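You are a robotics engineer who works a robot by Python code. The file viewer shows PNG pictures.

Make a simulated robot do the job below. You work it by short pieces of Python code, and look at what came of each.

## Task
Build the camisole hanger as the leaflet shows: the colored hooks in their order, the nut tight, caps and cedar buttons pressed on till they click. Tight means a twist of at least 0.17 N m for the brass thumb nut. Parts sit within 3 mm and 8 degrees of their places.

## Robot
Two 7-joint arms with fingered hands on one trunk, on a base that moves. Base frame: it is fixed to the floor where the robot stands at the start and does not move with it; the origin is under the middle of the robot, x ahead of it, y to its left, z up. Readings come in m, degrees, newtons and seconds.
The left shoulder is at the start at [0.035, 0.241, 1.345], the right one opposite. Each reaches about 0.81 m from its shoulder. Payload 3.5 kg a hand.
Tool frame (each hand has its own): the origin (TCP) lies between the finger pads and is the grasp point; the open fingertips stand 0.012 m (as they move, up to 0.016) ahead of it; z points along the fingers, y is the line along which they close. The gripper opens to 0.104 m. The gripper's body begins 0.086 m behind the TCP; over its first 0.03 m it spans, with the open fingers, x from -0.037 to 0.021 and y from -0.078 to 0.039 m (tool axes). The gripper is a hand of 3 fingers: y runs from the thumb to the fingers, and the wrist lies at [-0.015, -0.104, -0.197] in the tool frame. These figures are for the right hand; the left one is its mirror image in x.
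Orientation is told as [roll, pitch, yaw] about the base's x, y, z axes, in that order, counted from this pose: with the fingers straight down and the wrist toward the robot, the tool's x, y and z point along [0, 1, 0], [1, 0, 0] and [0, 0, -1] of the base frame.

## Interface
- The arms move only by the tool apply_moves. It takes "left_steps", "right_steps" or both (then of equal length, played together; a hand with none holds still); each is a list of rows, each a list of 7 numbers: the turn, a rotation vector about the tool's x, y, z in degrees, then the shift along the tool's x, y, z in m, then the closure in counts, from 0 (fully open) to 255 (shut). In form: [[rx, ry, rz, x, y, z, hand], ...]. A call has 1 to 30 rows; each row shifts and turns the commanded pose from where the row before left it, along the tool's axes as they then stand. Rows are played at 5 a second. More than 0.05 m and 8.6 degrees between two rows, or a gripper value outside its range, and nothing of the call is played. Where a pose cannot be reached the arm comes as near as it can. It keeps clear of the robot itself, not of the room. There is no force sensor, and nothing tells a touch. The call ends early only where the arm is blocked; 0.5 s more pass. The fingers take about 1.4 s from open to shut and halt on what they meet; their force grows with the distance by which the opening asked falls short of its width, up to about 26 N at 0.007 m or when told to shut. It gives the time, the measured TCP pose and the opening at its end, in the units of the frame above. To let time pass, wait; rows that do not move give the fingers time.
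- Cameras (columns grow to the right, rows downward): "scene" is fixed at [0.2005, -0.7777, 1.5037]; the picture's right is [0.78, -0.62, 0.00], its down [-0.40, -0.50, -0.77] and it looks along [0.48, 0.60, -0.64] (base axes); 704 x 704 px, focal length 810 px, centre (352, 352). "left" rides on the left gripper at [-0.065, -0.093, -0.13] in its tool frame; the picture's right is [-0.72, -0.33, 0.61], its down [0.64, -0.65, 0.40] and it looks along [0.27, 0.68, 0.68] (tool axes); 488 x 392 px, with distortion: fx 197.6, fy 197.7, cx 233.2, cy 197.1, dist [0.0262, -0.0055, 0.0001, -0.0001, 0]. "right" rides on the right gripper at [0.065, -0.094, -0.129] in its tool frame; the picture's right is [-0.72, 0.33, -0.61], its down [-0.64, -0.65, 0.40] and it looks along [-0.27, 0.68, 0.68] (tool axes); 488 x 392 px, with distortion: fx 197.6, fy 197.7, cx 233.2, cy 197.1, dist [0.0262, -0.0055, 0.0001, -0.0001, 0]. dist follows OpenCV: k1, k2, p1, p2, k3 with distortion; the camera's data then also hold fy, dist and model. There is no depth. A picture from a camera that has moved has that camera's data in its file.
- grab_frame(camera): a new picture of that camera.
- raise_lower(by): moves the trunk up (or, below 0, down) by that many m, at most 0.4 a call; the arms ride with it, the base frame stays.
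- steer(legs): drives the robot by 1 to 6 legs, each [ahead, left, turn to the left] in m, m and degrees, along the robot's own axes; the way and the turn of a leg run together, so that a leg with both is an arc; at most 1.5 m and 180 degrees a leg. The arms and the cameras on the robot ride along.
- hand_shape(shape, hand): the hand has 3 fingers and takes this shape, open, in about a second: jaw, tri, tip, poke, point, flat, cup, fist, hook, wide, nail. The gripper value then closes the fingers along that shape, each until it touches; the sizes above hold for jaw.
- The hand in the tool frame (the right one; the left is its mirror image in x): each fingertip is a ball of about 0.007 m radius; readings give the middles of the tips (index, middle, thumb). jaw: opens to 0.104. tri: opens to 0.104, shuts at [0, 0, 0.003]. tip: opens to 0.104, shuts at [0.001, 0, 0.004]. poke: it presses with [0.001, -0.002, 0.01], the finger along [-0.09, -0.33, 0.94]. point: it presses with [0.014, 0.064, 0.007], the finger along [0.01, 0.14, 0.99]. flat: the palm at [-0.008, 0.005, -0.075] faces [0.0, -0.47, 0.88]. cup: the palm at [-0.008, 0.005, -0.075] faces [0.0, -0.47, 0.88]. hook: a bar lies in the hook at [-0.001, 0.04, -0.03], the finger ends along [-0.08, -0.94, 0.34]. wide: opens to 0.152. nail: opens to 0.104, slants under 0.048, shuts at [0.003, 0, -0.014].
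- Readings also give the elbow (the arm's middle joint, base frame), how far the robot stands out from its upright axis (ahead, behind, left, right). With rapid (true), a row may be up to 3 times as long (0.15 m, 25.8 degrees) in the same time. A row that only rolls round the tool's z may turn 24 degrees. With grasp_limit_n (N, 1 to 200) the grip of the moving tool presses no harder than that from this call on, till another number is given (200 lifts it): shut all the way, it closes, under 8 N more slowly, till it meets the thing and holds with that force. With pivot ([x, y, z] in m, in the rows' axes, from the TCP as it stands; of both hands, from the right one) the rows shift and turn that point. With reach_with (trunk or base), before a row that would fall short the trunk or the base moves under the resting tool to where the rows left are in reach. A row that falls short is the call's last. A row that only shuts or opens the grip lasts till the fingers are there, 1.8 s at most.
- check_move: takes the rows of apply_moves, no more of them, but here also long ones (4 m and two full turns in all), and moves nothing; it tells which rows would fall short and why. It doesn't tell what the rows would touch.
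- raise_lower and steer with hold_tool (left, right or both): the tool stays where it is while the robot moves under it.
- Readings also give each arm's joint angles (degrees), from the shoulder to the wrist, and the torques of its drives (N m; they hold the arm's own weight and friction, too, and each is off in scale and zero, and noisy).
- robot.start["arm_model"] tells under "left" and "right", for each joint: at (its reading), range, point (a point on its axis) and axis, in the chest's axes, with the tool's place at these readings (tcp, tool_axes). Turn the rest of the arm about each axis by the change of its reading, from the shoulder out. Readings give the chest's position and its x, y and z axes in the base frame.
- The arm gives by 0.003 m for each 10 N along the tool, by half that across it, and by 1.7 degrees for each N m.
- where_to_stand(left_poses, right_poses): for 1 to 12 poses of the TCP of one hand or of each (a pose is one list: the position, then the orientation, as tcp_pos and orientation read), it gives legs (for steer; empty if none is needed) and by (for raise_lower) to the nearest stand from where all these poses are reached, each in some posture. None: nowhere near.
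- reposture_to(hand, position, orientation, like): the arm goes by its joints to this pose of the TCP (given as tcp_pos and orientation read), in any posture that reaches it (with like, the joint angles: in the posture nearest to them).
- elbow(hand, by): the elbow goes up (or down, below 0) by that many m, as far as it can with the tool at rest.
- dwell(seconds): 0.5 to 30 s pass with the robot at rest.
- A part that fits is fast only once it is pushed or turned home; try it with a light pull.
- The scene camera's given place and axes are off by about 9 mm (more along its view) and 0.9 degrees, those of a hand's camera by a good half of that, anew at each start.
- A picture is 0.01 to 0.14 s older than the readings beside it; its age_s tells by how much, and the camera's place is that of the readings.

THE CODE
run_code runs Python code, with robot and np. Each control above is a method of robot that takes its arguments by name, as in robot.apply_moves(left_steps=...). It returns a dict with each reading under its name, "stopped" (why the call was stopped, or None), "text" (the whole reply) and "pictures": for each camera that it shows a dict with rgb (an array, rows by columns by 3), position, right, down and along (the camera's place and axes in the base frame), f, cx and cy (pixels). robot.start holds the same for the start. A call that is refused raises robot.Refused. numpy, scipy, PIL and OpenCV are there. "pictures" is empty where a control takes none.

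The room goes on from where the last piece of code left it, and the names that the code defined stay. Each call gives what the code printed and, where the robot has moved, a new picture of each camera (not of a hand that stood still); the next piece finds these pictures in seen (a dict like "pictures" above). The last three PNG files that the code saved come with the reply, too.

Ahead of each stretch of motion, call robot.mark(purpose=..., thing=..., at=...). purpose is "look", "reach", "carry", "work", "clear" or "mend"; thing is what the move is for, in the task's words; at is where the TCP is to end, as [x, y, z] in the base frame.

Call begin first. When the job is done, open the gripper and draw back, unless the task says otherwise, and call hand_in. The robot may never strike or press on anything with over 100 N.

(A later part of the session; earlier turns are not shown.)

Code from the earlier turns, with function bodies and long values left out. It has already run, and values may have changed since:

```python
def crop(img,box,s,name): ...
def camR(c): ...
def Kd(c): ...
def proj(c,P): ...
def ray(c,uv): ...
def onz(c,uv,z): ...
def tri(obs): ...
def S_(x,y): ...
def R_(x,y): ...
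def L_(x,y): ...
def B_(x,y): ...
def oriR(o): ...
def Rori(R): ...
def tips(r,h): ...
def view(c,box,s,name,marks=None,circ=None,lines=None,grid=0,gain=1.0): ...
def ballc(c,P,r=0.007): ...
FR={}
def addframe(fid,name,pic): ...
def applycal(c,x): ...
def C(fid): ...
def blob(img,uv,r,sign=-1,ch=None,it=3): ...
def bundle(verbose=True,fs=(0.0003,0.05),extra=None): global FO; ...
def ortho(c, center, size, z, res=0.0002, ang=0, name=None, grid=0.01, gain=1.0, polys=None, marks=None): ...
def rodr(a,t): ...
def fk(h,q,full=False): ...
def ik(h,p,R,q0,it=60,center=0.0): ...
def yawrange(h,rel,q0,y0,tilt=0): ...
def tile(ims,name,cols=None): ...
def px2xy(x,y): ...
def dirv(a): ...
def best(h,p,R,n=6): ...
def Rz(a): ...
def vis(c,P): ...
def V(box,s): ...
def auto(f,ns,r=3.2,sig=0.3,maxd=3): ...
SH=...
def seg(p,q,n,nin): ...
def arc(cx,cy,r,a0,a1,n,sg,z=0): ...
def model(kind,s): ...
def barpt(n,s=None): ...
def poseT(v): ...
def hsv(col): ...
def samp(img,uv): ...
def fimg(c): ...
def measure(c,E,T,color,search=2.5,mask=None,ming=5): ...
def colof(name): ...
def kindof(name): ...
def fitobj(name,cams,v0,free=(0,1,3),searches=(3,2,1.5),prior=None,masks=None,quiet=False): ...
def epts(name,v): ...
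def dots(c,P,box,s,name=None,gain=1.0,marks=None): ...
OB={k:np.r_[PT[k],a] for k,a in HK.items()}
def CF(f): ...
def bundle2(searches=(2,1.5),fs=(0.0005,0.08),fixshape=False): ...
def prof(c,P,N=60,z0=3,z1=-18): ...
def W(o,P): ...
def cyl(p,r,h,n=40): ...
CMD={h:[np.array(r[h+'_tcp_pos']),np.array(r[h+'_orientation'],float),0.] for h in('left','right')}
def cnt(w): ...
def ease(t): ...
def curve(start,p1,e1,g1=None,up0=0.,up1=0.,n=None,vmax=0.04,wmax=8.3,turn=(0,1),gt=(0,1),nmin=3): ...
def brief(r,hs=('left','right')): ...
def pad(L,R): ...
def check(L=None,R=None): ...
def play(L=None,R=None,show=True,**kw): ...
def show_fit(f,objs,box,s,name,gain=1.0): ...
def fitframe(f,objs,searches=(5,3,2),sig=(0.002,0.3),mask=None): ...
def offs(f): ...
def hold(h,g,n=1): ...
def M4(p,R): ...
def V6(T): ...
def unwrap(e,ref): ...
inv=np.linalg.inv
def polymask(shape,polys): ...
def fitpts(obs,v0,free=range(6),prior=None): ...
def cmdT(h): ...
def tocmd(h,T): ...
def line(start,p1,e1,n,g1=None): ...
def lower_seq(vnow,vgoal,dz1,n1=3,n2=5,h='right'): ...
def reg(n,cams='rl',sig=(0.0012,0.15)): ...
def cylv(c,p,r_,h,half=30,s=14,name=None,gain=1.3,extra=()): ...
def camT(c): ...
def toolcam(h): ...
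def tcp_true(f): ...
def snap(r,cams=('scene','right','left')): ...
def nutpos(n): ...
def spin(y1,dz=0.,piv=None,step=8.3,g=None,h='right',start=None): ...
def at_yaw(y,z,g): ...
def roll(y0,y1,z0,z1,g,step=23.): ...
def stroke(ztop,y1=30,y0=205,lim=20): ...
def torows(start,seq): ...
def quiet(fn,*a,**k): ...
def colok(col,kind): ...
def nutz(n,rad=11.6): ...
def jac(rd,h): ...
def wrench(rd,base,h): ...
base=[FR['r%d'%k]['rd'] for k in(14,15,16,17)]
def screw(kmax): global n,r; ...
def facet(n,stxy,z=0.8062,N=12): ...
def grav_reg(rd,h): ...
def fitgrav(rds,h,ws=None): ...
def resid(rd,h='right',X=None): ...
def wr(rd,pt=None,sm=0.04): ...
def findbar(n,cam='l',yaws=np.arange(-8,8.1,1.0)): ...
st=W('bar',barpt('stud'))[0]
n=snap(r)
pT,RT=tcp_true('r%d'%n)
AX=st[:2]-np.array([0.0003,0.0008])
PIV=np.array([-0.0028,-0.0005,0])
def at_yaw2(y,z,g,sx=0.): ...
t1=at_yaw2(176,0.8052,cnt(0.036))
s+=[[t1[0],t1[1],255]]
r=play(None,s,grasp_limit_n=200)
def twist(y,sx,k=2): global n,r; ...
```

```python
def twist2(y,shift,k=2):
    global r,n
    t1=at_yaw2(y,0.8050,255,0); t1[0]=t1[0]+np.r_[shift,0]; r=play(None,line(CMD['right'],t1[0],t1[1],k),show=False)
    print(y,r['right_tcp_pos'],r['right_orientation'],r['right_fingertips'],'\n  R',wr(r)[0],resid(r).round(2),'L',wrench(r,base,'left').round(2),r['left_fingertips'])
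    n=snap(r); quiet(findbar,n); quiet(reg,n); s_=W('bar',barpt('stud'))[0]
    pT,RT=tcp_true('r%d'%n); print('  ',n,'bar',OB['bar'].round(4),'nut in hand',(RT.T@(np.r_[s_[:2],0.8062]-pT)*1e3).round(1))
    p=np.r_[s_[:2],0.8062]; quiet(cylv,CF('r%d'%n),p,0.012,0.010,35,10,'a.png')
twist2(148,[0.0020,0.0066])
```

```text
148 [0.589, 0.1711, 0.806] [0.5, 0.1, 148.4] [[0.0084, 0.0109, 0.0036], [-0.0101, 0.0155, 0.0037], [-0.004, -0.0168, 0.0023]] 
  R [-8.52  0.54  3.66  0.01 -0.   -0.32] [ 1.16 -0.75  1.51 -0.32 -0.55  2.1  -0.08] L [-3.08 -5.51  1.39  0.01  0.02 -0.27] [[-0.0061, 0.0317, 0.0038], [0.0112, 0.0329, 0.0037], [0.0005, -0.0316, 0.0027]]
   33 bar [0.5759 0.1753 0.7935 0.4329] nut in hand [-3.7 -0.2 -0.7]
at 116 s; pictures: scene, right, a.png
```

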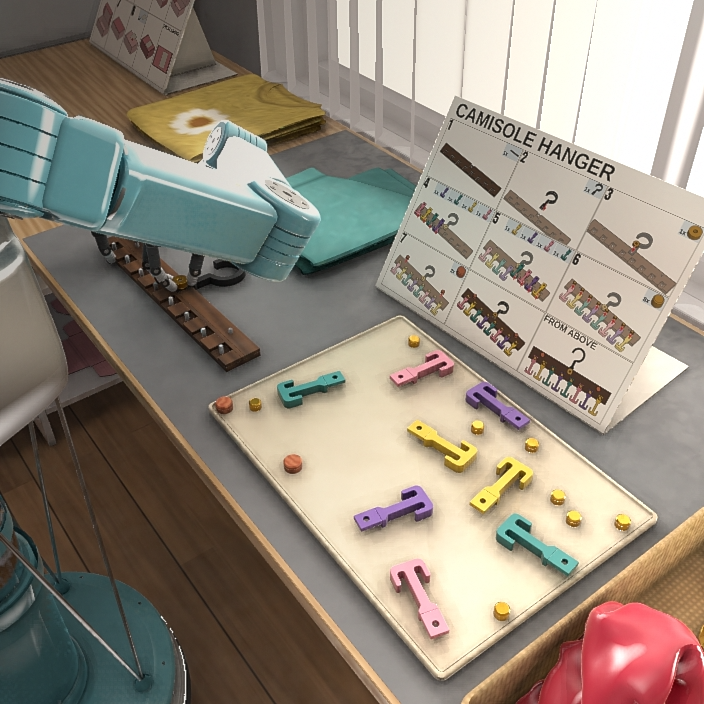

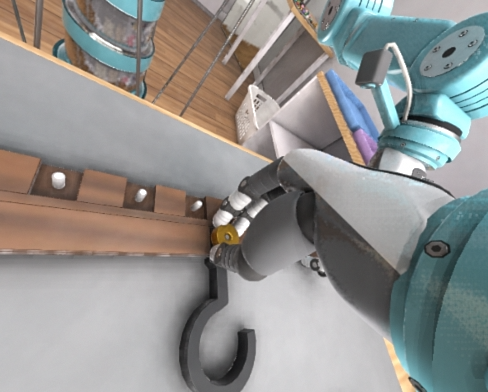

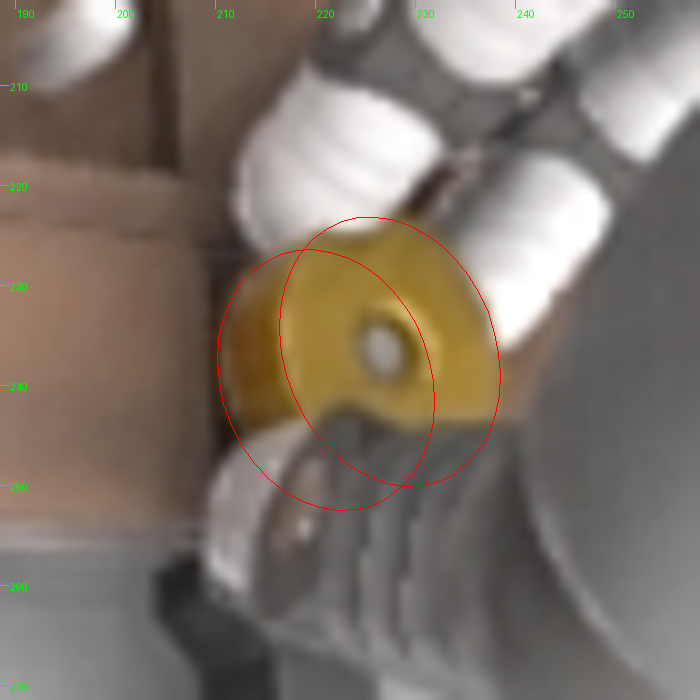

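```python
A=np.array(r['chest axes']).T; cp=np.array(r['chest position'])
ML=polymask((392,488),[[(0,160),(150,135),(235,170),(240,210),(225,250),(288,295),(285,342),(190,310),(110,275),(60,380),(0,392)]])
TCl=toolcam('left'); pins=np.array([[0.56,0.338-0.048*i,0.812] for i in range(8)])
rs=np.random.RandomState(1); res=[]; q0=np.array(r['left_joint angles'])
for it in range(30000):
    e=np.array([rs.uniform(-50,50),rs.uniform(-50,30),rs.uniform(-110,-10)]); R=oriR(e); cpos=np.array([rs.uniform(0.52,0.66),rs.uniform(0.46,0.56),rs.uniform(0.93,1.02)])
    p=cpos-R@TCl[:3,3]; Rc=R@TCl[:3,:3]
    wrist=p+R@[0.015,-0.104,-0.197]
    if np.linalg.norm(wrist-(cp+A@[0.02,0.2405,0]))>0.555: continue
    hp=p+np.array([[0,0,0.015],[0,0.074,-0.03],[0,0.074,0.01],[0,-0.06,0.01],[0,0.04,-0.11]])@R.T
    if hp[:,2].min()<0.845: continue
    if ((hp[:,1]<0.47)&(hp[:,0]<0.64)).any() or wrist[1]<0.50: continue
    c=dict(FR['l2']); c['position']=cpos; c['right'],c['down'],c['along']=Rc.T
    X=(pins-cpos)@Rc
    if (X[:,2]<0.05).any(): continue
    uv=proj(c,pins)
    if (uv<15).any() or (uv[:,0]>470).any() or (uv[:,1]>375).any() or ML[uv[:,1].astype(int),uv[:,0].astype(int)].any(): continue
    res.append((cpos[0]-0.3*cpos[1]-0.0002*np.abs(e[:2]).sum(),p,e,cpos,uv[[0,7]]))
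res.sort(key=lambda x:-x[0]); print(len(res))
k=0
for sc_,p,e,cpos,uv in res[:40]:
    q,ok=ik('left',A.T@(p-cp),A.T@oriR(e),q0,it=80,center=10)
    if ok: print(round(sc_,3),p.round(3),e.round(0),cpos.round(3),uv.round(0).tolist(),q.round(0)); k+=1
    if k>12: break
```

```text
6
0.42 [0.694 0.39  0.932] [ 31.  -5. -85.] [0.568 0.471 0.995] [[422.0, 82.0], [271.0, 21.0]] [  68.   14.  -49.   51.   92.  -68. -104.]
0.392 [0.657 0.413 0.924] [ 13.  -7. -72.] [0.54  0.479 1.016] [[377.0, 159.0], [298.0, 40.0]] [ 68.  15. -45.  50.  87. -77. -86.]
0.383 [0.675 0.43  0.957] [ 20. -20. -70.] [0.541 0.501 1.016] [[460.0, 150.0], [361.0, 35.0]] [ 67.  18. -39.  48.  97. -72. -93.]
0.382 [0.72  0.536 0.923] [ 44. -20. -56.] [0.558 0.542 0.934] [[269.0, 147.0], [279.0, 43.0]] [  60.   23.  -44.   48.  109.  -38. -114.]
0.377 [0.647 0.436 0.905] [  4. -12. -57.] [0.526 0.487 1.002] [[383.0, 170.0], [355.0, 24.0]] [ 65.  17. -40.  48.  87. -74. -76.]
0.37 [0.648 0.431 0.922] [  6. -17. -57.] [0.52  0.487 1.006] [[404.0, 186.0], [371.0, 39.0]] [ 62.  19. -38.  53.  91. -72. -76.]
at 116 s; pictures: none, as the robot has not moved
```

```python
robot.mark(purpose='clear',thing='brass thumb nut and wooden bar',at=[0.66,0.0,0.89])
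t1=at_yaw2(150,0.8062,cnt(0.038),0); t1[0]=t1[0]+[0.0005,0.002,0]
r=play(None,[t1,[t1[0],t1[1],t1[2]]],show=False)
Ls=hold('left',cnt(0.074)); Rs=hold('right',t1[2])
Ls+=curve(Ls[-1],[0.68,0.43,0.925],[30,-6,-82],cnt(0.01),up0=0.10,turn=(0.2,1),gt=(0.4,1),nmin=14)
Rs+=curve(Rs[-1],[0.68,-0.08,0.90],55,up0=0.09,turn=(0.12,1),n=len(Ls)-1) 
print(len(Ls),np.abs(np.diff([x[1][2] for x in Rs])).max(),np.linalg.norm(np.diff([x[0] for x in Rs],axis=0),axis=1).max())
ck=check(Ls,Rs)
```

```text
17 7.937834224598944 0.028549961198560035
check 17 rows: every row is in reach
left fingertips at the last pose, as now bent (base frame): [[0.681, 0.398, 0.922], [0.695, 0.401, 0.93], [0.677, 0.463, 0.919]]
right fingertips at the last pose, as now bent (base frame): [[0.681, -0.061, 0.897], [0.699, -0.07, 0.896], [0.67, -0.098, 0.898]]
at 117 s; pictures: scene, right
```

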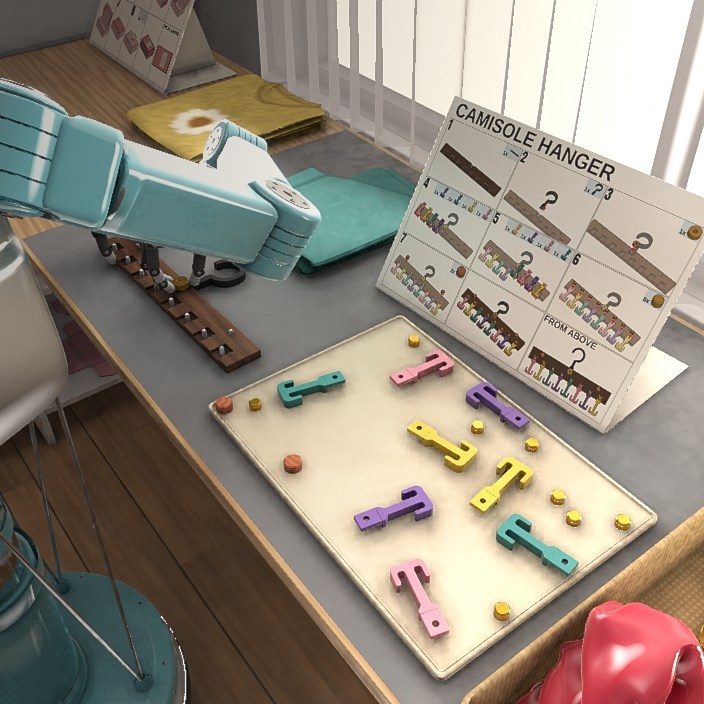

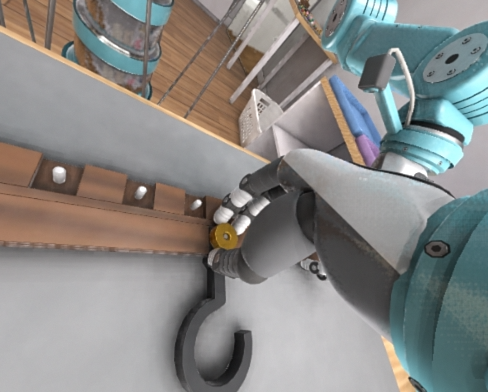

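```python
r=play(Ls,Rs); n=snap(r); print(n)
g=W('purA',(-37,0,0))[0]
robot.mark(purpose='reach',thing='purple hook for place 4',at=[float(g[0]),float(g[1]),0.83])
r=robot.hand_shape(shape='tip',hand='right'); CMD['right'][2]=0
s=curve(CMD['right'],[g[0],g[1]-0.001,0.828],OB['purA'][3]+90,cnt(0.022),up1=0.06,nmin=10,gt=(0,0.6))
check(None,s)
r=play(None,s); n=snap(r); print(n)
```

```text
t 122.4 stopped None chest [0.1995, 0.0683, 1.2208]
left [0.6803, 0.4322, 0.9251] [29.8, -6.1, -82.1] w 0.0109 err mm [0.3 2.2 0.1] [-0.1  0.2 -0.1] 
  q [64.8, 15.0, -37.7, 49.4, 85.7, -73.8, -106.7] elbow [0.3087, 0.4663, 1.0849] 
  tips [[-0.0061, 0.0106, 0.004], [0.0108, 0.0123, 0.0036], [-0.001, -0.0131, 0.003]] 
  tq [14.88, 0.2, 3.23, 4.02, 0.54, 0.25, 0.06]
right [0.6785, -0.0793, 0.9001] [0.0, -0.1, 54.8] w 0.0403 err mm [-1.5  0.7  0.1] [ 0.1 -0.1 -0.2] 
  q [30.1, 90.7, -49.8, 123.4, 64.9, -31.6, 16.2] elbow [0.4943, -0.3871, 1.2091] 
  tips [[0.0062, 0.0262, 0.0029], [-0.0111, 0.0272, 0.0043], [-0.0004, -0.0267, 0.0021]] 
  tq [5.59, 7.6, 5.82, 1.16, 0.03, 0.58, 0.08]
34
check 11 rows: every row is in reach
right fingertips at the last pose, as now bent (base frame): [[0.83, -0.309, 0.825], [0.771, -0.319, 0.871], [0.715, -0.31, 0.826]]
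t 126.0 stopped None chest [0.1994, 0.0683, 1.2208]
right [0.7742, -0.3102, 0.8278] [0.2, -0.1, 0.4] w 0.0222 err mm [-1.2  0.2 -0.2] [ 0.2 -0.1 -0.1] 
  q [35.1, 94.4, -72.7, 95.1, 35.4, -20.6, 77.0] elbow [0.4829, -0.3971, 1.2211] 
  tips [[0.0001, 0.0169, 0.0042], [-0.0091, -0.0034, -0.0473], [0.0001, -0.0188, 0.0026]] 
  tq [3.89, 9.9, 5.2, -0.38, -0.07, 0.16, 0.08]
35
at 126 s; pictures: scene, right, left
```

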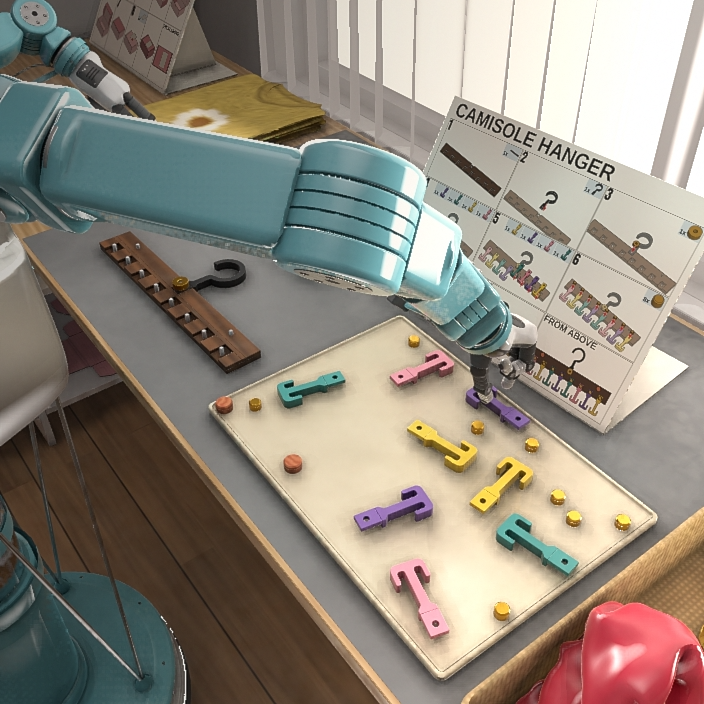

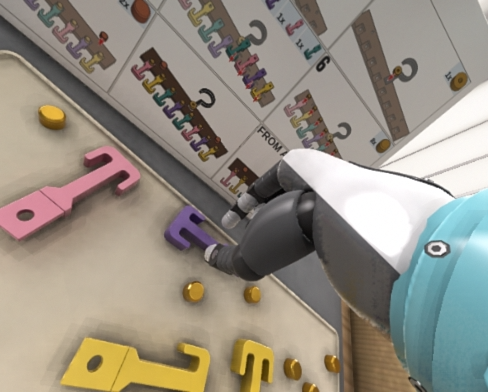

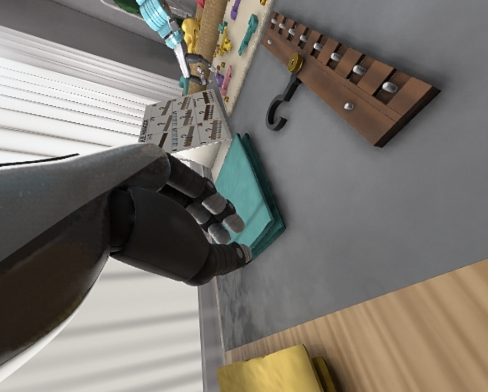

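```python
OB['bar']=np.array([0.5745,0.1705,SH['zb']*1e-3,0.6])
OB['bar']=fitobj('bar',[C('s35')],OB['bar'],searches=(3,2,1.5)); fitframe('l35',['bar'],sig=(0.0012,0.15))
fitframe('r35',['purA','pinkA','yelA','yelB'],sig=(0.0012,0.15)); print(offs('r35'))
c=CF('r35'); g=W('purA',(-37,0,0))[0]
ortho(c,g,(0.16,0.12),0.7905,res=0.00016,name='a.png',marks=[g])
view(c,(130,0,420,200),5,'b.png')
dots(CF('l35'),epts('bar',OB['bar']),(250,0,450,160),7,'c.png')
```

```text
bar fit [0.5736 0.1712 0.7935] [0.29] n [217] mad px 0.07 sd [0.05 0.1  0.02]
l35 frame corr cam [-0.07 -0.23 -0.16 -0.04  0.01  0.13] world mm [-0.23 -0.08  0.15] n 210 mad 0.12
r35 frame corr cam [-0.35 -0.45 -0.41  0.11 -0.1   0.17] world mm [-0.11  0.65  0.25] n 177 mad 0.14
(array([-1.25857150e-03,  1.20710812e-03, -3.57730545e-05]), array([ 0.39859813, -0.11546754, -0.1211138 ]))
at 126 s; pictures: a.png, b.png, c.png
```

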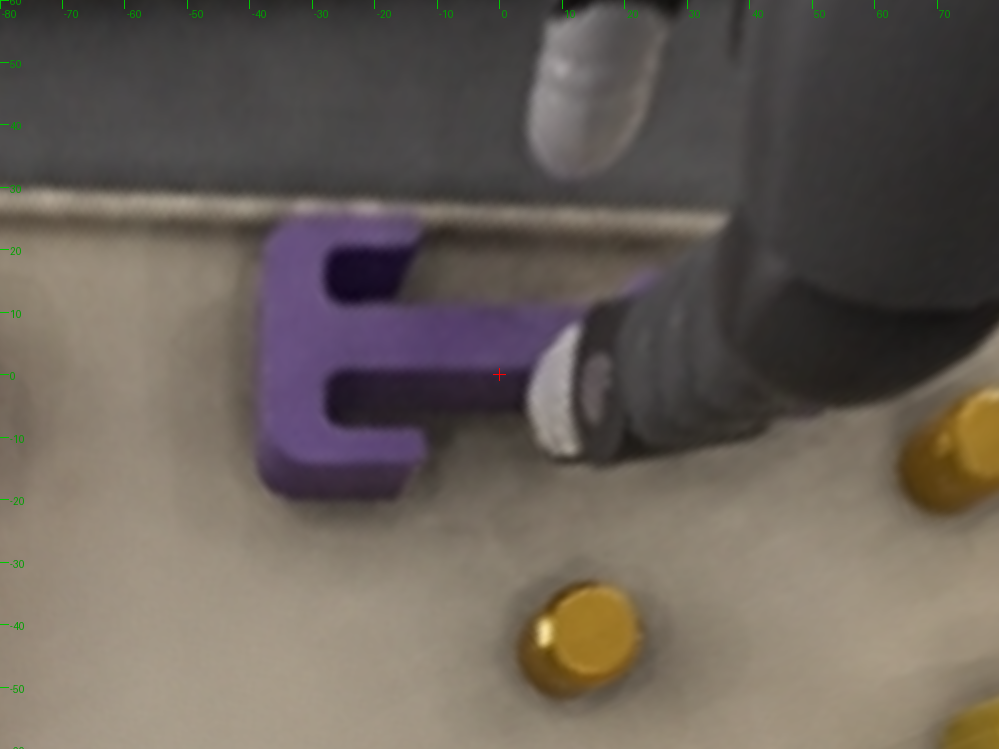

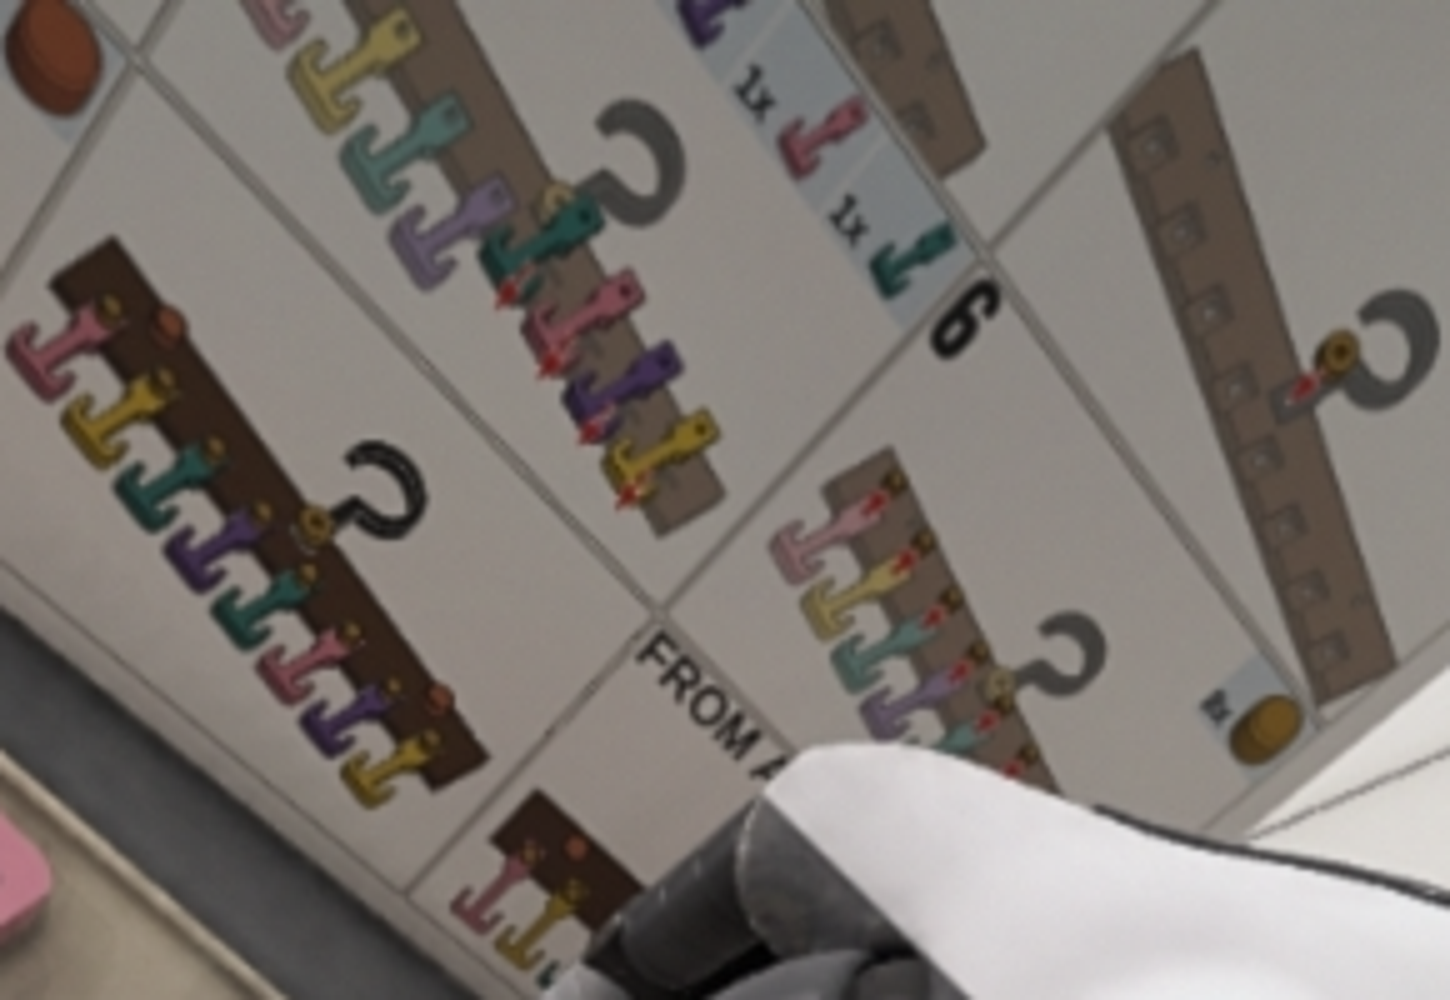

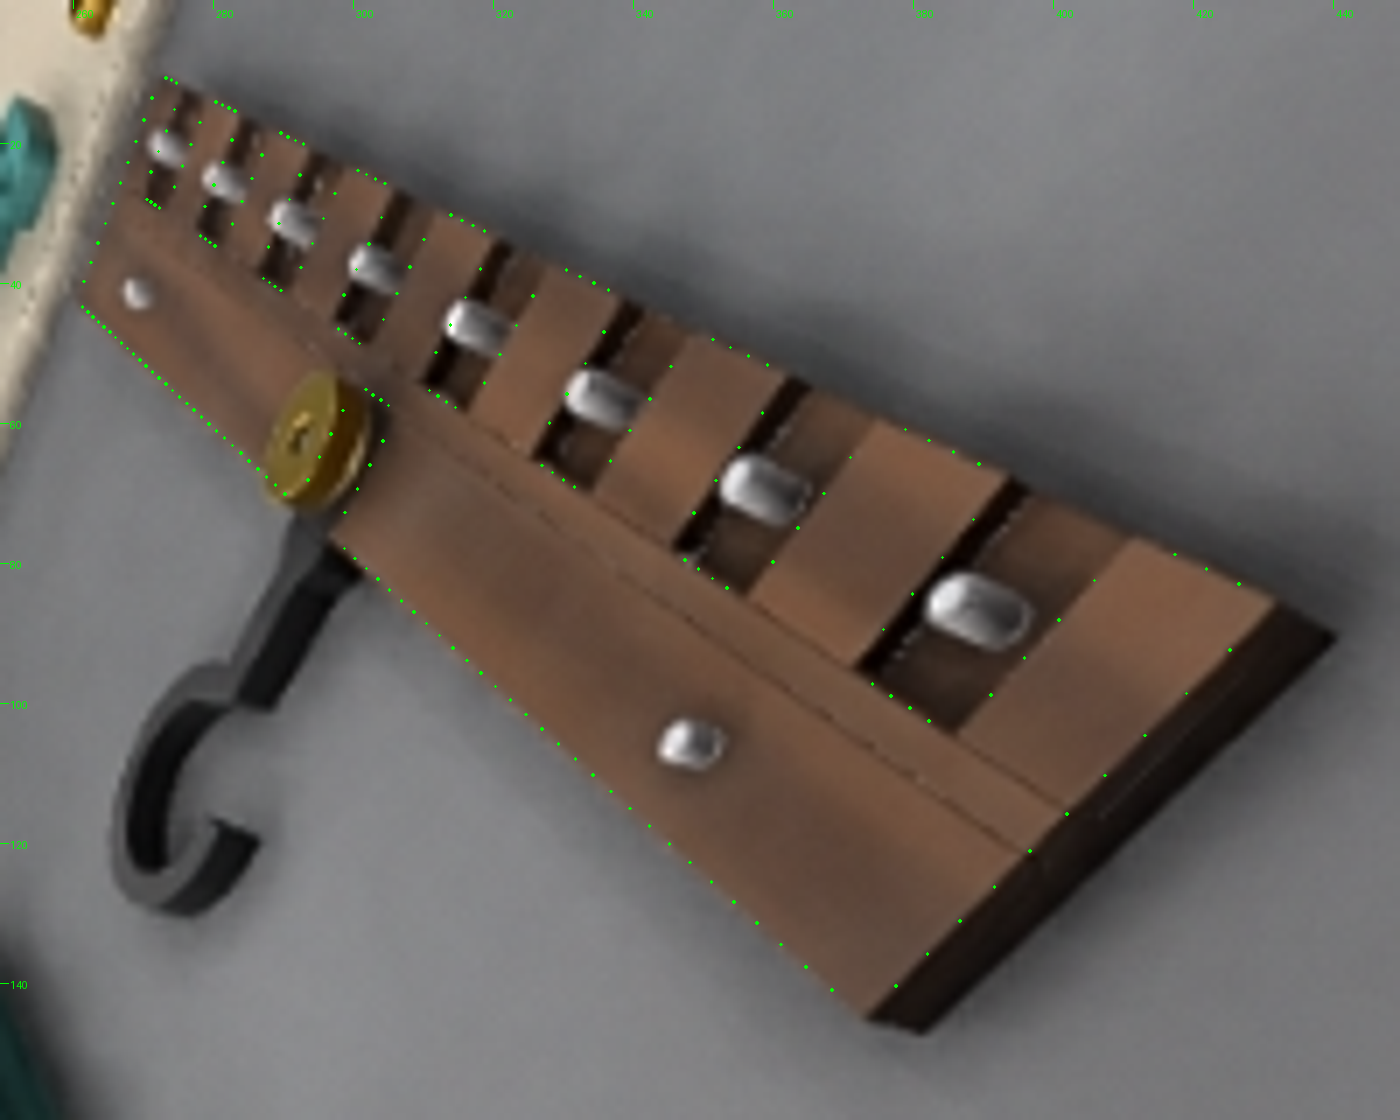

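```python
GZ=0.8026
def pick_hook(name,f,lim=18,gx=-36.5):
    global r,n
    o=offs(f); g=W(name,(gx,0,0))[0]; yaw=unwrap([0,0,OB[name][3]+90],CMD['right'][1][2])[2]
    tgt=np.r_[g[:2],GZ]+oriR([0,0,yaw])@[0,0.0007,0]-o[0]*[0.8,0.8,0.7]; e=np.array([0,0,yaw])-0.7*o[1]
    s=curve(CMD['right'],tgt,e,up1=0.012,nmin=4); s+=[[s[-1][0],s[-1][1],255]]
    r=play(None,s,grasp_limit_n=lim); n=snap(r); print(n,'wrench',wr(r)[0])
def inhand(name,n,others,v0=None,usescene=True,prior=(3,3,1.0,4,2.0,1.0)):
    f='r%d'%n
    if others: fitframe(f,others,sig=(0.0008,0.12))
    v0=np.r_[OB[name],0,0] if v0 is None else v0
    cams=[CF(f)]+([C('s%d'%n)] if usescene else [])
    v=fitobj(name,cams,v0,free=range(6),prior=prior,searches=(4,3,2,1.5))
    Tin=inv(M4(*tcp_true(f)))@M4(*poseT(v)); w=V6(np.diag([1,-1,-1,1])@Tin); print('tcp',tcp_true(f)[0].round(4),'in hand',(w[:3]*1e3).round(2),w[3:].round(2))
    dots(CF(f),epts(name,v),(170,180,300,300),8,'a.png',gain=1.2)
    return v,Tin
robot.mark(purpose='reach',thing='purple hook for place 4',at=[float(g[0]),float(g[1]),GZ])
pick_hook('purA','r35')
v,Tin=inhand('purA',n,['pinkA','yelA','yelB'])
dots(C('s%d'%n),epts('purA',v),(455,365,545,445),10,'b.png')
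```

```text
t 128.7 stopped None chest [0.1995, 0.0683, 1.2208]
right [0.774, -0.3109, 0.8032] [-0.3, 0.2, 0.4] w 0.0078 err mm [-3.1 -0.1  0.6] [-0.   0.1 -0.2] 
  q [34.3, 90.7, -73.6, 91.3, 31.3, -19.9, 79.9] elbow [0.4847, -0.3924, 1.204] 
  tips [[0.0012, 0.0088, 0.0027], [-0.0088, -0.0031, -0.0515], [-0.0002, -0.0099, 0.002]] 
  tq [4.64, 9.95, 4.89, -0.19, -0.13, 0.23, 0.11]
36 wrench [ 0.21  0.54  1.98 -0.    0.    0.02]
r36 frame corr cam [ 0.03 -1.13  0.18  0.08 -0.17  0.08] world mm [0.86 0.66 0.35] n 115 mad 0.14
purA fit [ 0.7789 -0.3462  0.8011] [-84.82  -2.33   0.16] n [35, 34] mad px 0.17 sd [0.33 0.15 0.34 0.33 0.44 0.35]
tcp [ 0.7754 -0.3094  0.8032] in hand [-36.8   -3.3   -2.11] [-175.26   -2.13    0.24]
at 129 s; pictures: scene, right, a.png, b.png
```

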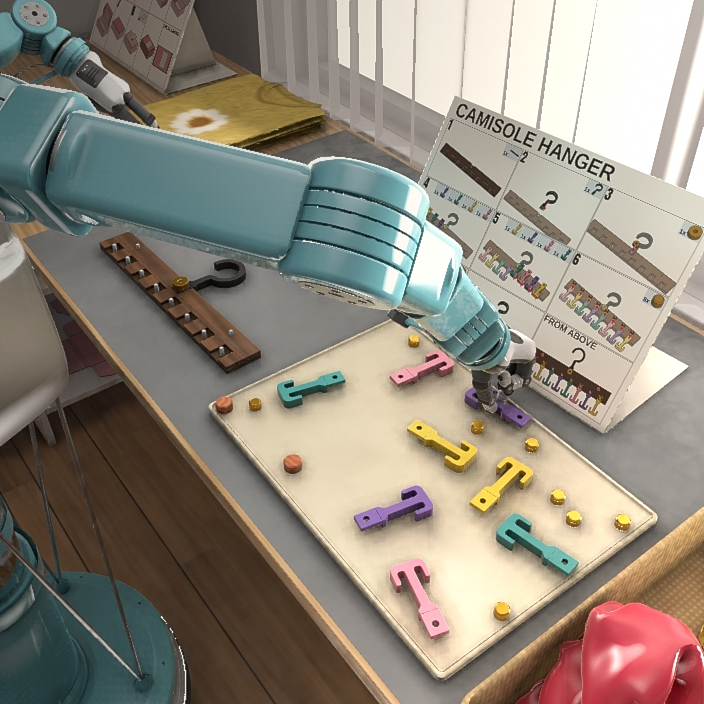

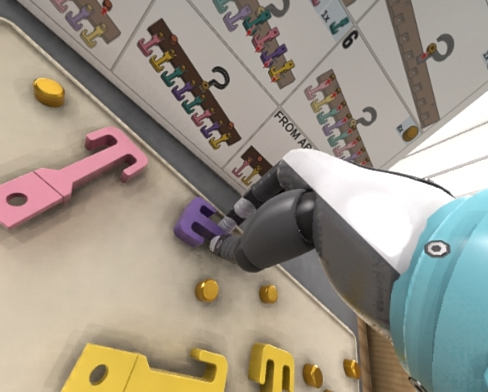

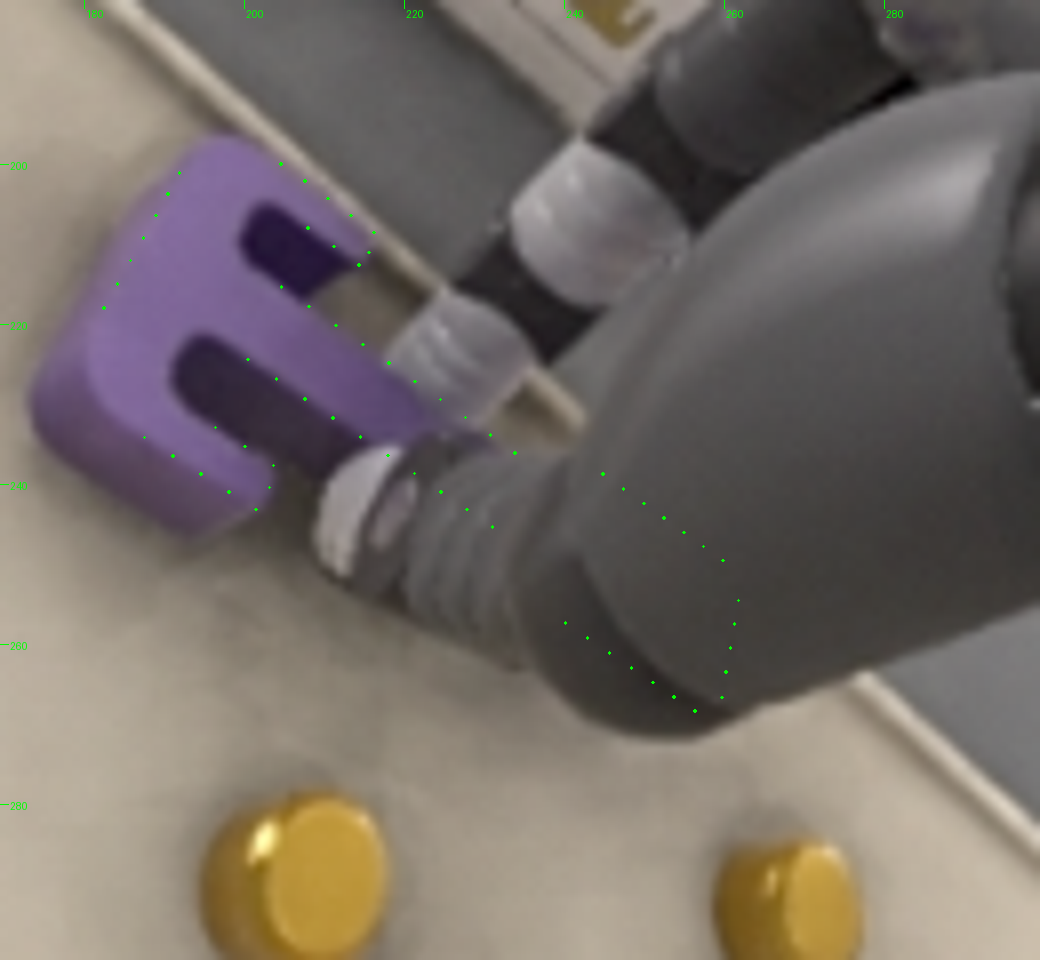

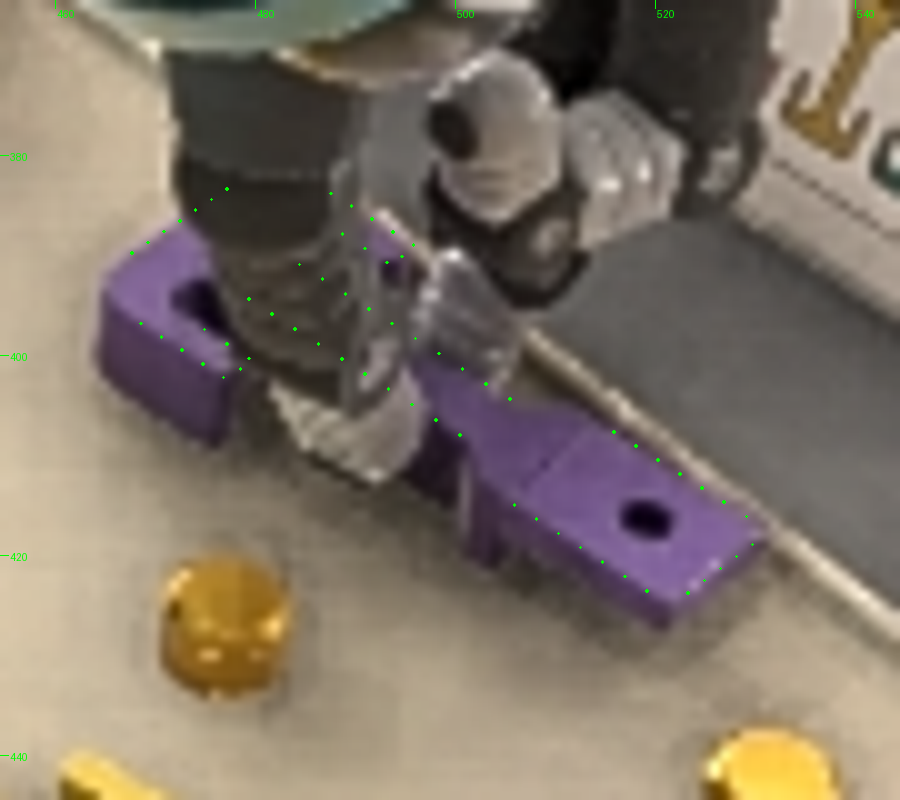

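```python
OFFB=np.array([0.0006,0.0015,0.0003])
def goal(i,dz=0.0):
    p=W('bar',barpt('pin%d'%i))[0]; return np.array([p[0],p[1],SH['zb']*1e-3-0.0005+dz,OB['bar'][3],0,0])
def carry_seq(Tin,i,dz=0.019,up0=0.09,up1=0.08):
    T=M4(*poseT(goal(i,dz)))@inv(Tin); e=unwrap(Rori(T[:3,:3]),90)
    return curve(CMD['right'],T[:3,3]-OFFB,e,up0=up0,up1=up1,turn=(0.1,0.9),nmin=12,vmax=0.045)
s=carry_seq(Tin,4); check(None,s)
robot.mark(purpose='carry',thing='purple hook for place 4',at=s[-1][0].round(4).tolist())
r=play(None,s[:2],show=False); n=snap(r,('right',)); f='r%d'%n
v1=fitobj('purA',[C(f)],V6(M4(*tcp_true(f))@Tin),free=range(6),prior=(3,3,1.0,4,2.0,1.0)); print(V6(M4(*tcp_true(f))@Tin).round(4))
if np.abs(v1[:3]-V6(M4(*tcp_true(f))@Tin)[:3]).max()<0.002:
    r=play(None,s[2:]); n=snap(r); print(n)
```

```text
check 25 rows: every row is in reach
right fingertips at the last pose, as now bent (base frame): [[0.521, 0.204, 0.81], [0.53, 0.189, 0.865], [0.52, 0.185, 0.811]]
purA fit [ 0.7762 -0.3437  0.811 ] [-86.23  -3.48   0.59] n [35] mad px 0.18 sd [0.88 0.34 0.86 0.61 0.7  0.89]
[ 7.77300e-01 -3.43900e-01  8.11100e-01 -8.47829e+01 -2.27290e+00
 -5.62000e-02]
t 134.6 stopped None chest [0.1994, 0.0683, 1.221]
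right [0.5199, 0.1957, 0.8121] [-0.2, -2.3, 85.5] w 0.0077 err mm [-1.3  2.5 -1.5] [ 0.1 -0.1 -0.1] 
  q [51.2, 37.8, -80.7, 114.7, 35.3, -49.9, 23.1] elbow [0.5667, -0.1912, 1.0387] 
  tips [[0.0009, 0.0093, 0.0037], [-0.0093, -0.002, -0.059], [-0.0002, -0.0099, 0.002]] 
  tq [9.43, 0.74, 5.21, 3.5, -0.14, 0.7, 0.12]
38
at 135 s; pictures: scene, right
```

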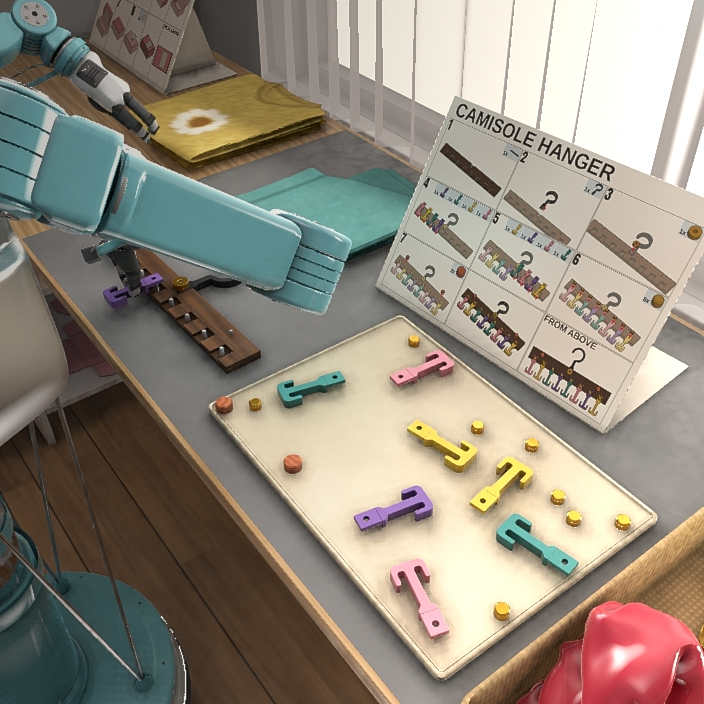

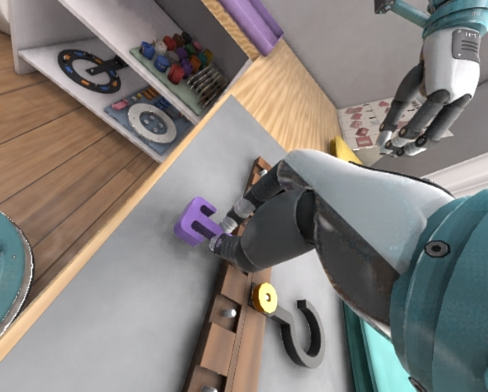

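```python
def boxat(c,P,half):
    u=proj(c,P)[0]; return (int(u[0]-half[0]),int(u[1]-half[1]),int(u[0]-half[0])+2*half[0],int(u[1]-half[1])+2*half[1])
def hover_meas(name,i,n,Tin,cams='rls'):
    for k in 'rl': fitframe(k+str(n),['bar'],sig=(0.001,0.1),searches=(4,3,2,1.5))
    f='r%d'%n; v0=V6(M4(*tcp_true(f))@Tin); g=goal(i); print('pred',v0[:3].round(4),v0[3:].round(2),'goal',g[:4].round(4))
    cs={'r':CF(f),'l':CF('l%d'%n),'s':C('s%d'%n)}
    vr=fitobj(name,[cs['r']],v0,free=range(6),prior=(3,3,0.7,4,2.0,1.0),searches=(3,2,1.5))
    v=fitobj(name,[cs[k] for k in cams],vr,free=range(6),prior=(3,3,2,4,3.0,3.0),searches=(2.5,2,1.5))
    print('hole-pin mm: right only',((vr[:2]-g[:2])*1e3).round(2),'all',((v[:2]-g[:2])*1e3).round(2),'height',round((v[2]-g[2])*1e3,1))
    P=np.r_[epts(name,v),epts('bar',OB['bar'])]; mk=[v[:3],W('bar',barpt('pin%d'%i))[0]]
    ims=[dots(cs['r'],P,(160,180,300,392),4.2,gain=1.2),dots(cs['l'],P,boxat(cs['l'],v[:3]-[0.02,0,0],(45,45)),9,gain=1.2,marks=mk)]
    tile(ims,'a.png'); dots(cs['s'],P,boxat(cs['s'],v[:3]-[0.025,0,0],(45,35)),11,'b.png',gain=1.2,marks=mk)
    return v
v=hover_meas('purA',4,n,Tin)
```

```text
r38 frame corr cam [ 1.02 -0.21 -0.43 -0.03  0.08 -0.01] world mm [0.49 0.1  1.01] n 65 mad 0.11
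l38 frame corr cam [-0.03 -0.16  0.03 -0.02  0.04  0.09] world mm [-0.07 -0.14  0.03] n 194 mad 0.11
pred [0.5579 0.1961 0.8114] [ 0.19  0.18 -0.19] goal [0.5587 0.1952 0.793  0.2861]
purA fit [0.5581 0.1957 0.811 ] [-1.27 -1.26 -0.25] n [38] mad px 0.12 sd [0.26 0.74 0.76 0.51 0.63 0.68]
purA fit [0.5579 0.195  0.812 ] [-1.4  -1.15 -0.49] n [36, 23, 49] mad px 0.08 sd [0.08 0.17 0.11 0.22 0.3  0.2 ]
hole-pin mm: right only [-0.61  0.48] all [-0.78 -0.22] height 19.0
at 135 s; pictures: a.png, b.png
```

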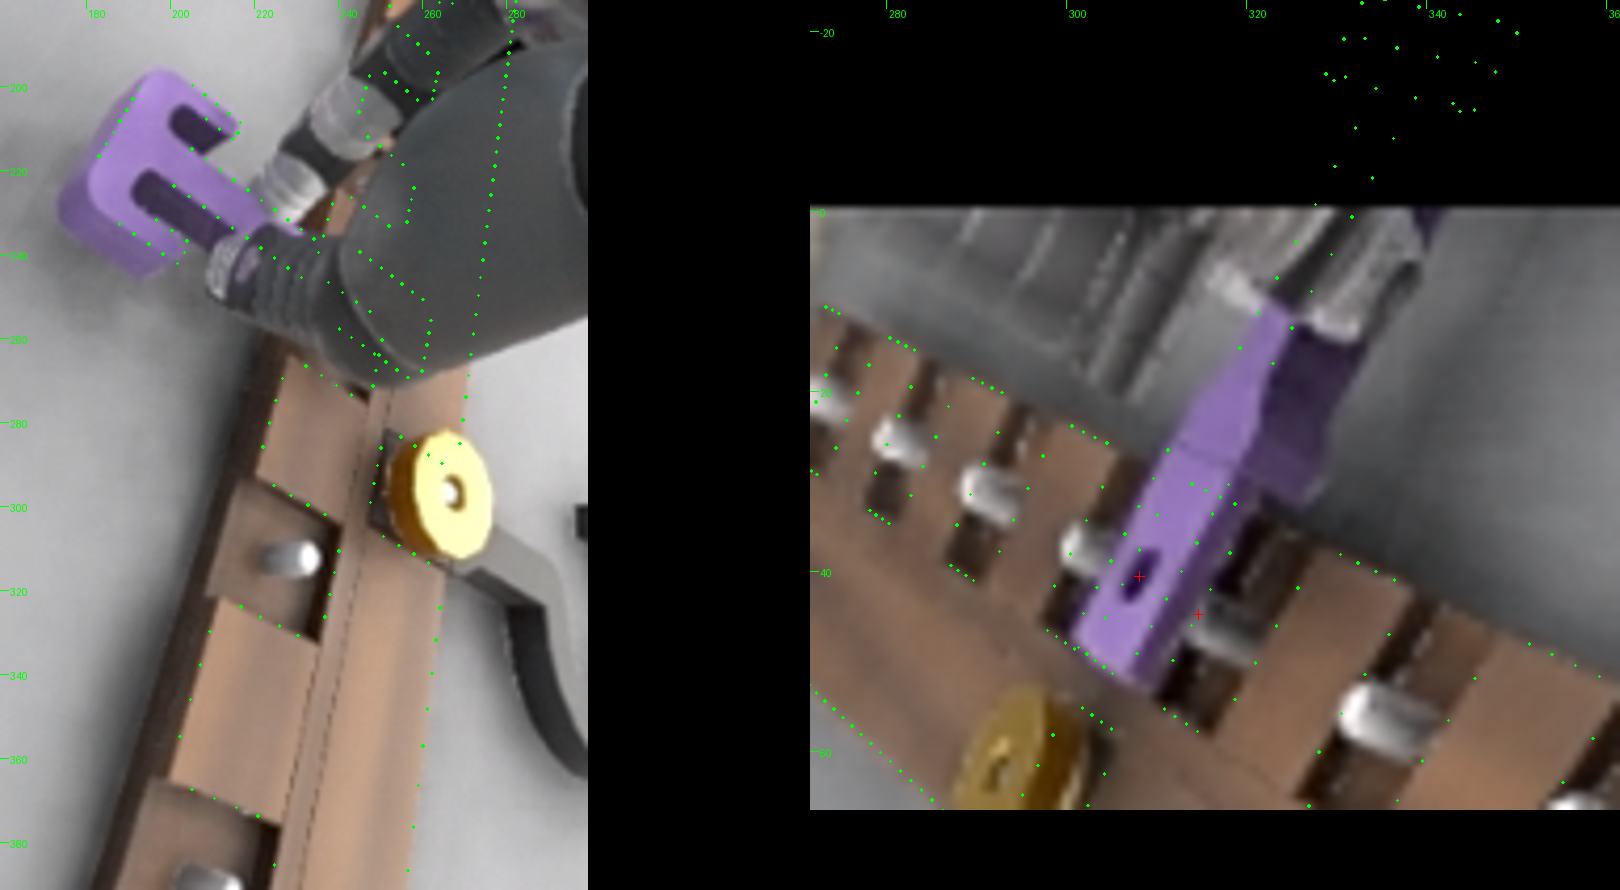

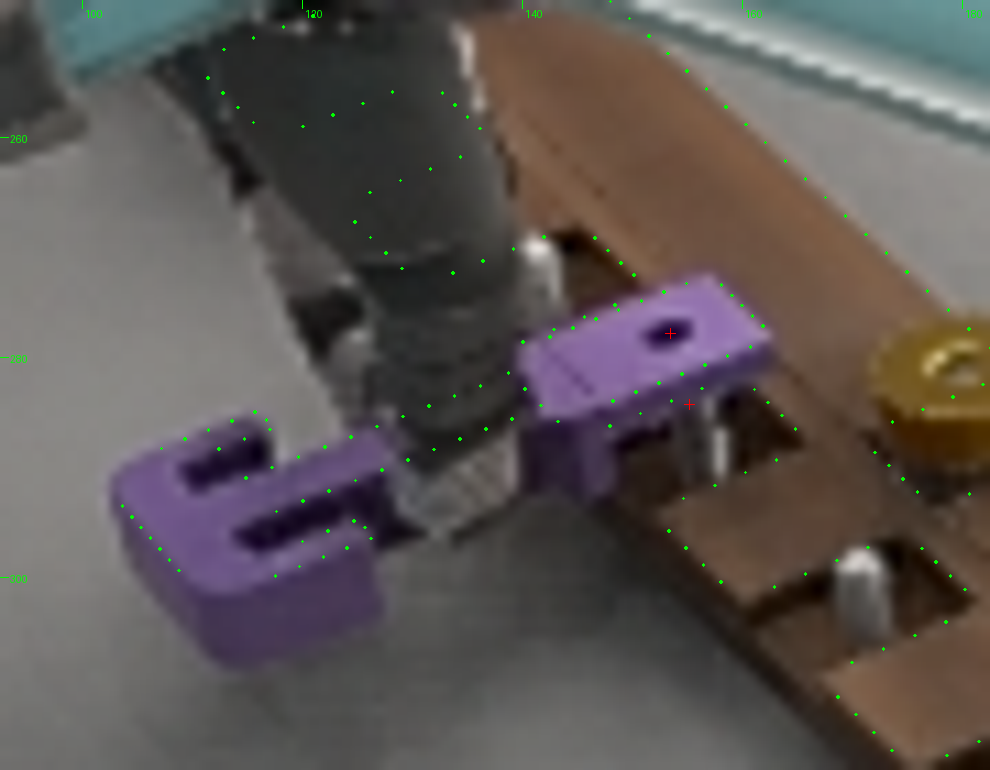

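```python
def lower_hook(name,i,v):
    global r,n
    s=lower_seq(v,goal(i,0.0001),0.0135,n1=2,n2=4)
    r=play(None,s); n=snap(r); print(n,'wrench',wr(r)[0])
    for k in 'rl': quiet(fitframe,k+str(n),['bar'],sig=(0.001,0.1),searches=(4,3,2,1.5))
    cs=[CF('r%d'%n),CF('l%d'%n),C('s%d'%n)]; g=goal(i)
    w=fitobj(name,cs,g,free=range(6),prior=(3,3,3,4,3.0,3.0),searches=(3,2,1.5)); print('seated err mm',((w[:3]-g[:3])*1e3).round(2),(w[3:]-g[3:]).round(2))
    P=epts(name,g)
    tile([dots(cs[1],P,boxat(cs[1],g[:3]-[0.02,0,0],(35,35)),10,gain=1.2),dots(cs[2],P,boxat(cs[2],g[:3]-[0.025,0,0],(35,35)),10,gain=1.2)],'a.png')
    return w
w=lower_hook('purA',4,v)
```

```text
t 136.1 stopped None chest [0.1989, 0.067, 1.2214]
right [0.5222, 0.1928, 0.8002] [0.3, -3.6, 87.3] w 0.0074 err mm [0.2 0.5 5.2] [ 0.3 -0.2  0.1] 
  q [50.3, 38.2, -81.6, 112.1, 36.3, -45.0, 19.7] elbow [0.5656, -0.1971, 1.0367] 
  tips [[0.0008, 0.0088, 0.0035], [-0.0093, -0.002, -0.059], [0.0017, -0.0101, 0.0023]] 
  tq [5.39, 2.04, 1.72, 1.3, 0.02, -0.33, 0.11]
39 wrench [ 0.66  0.11 11.25  0.   -0.   -0.07]
purA fit [0.5565 0.1853 0.8015] [-7.16  1.06 -2.24] n [21, 19, 32] mad px 0.4 sd [0.11 0.38 0.29 0.56 0.65 0.49]
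seated err mm [-2.22 -9.92  8.47] [-7.45  1.06 -2.24]
at 136 s; pictures: scene, right, a.png
```

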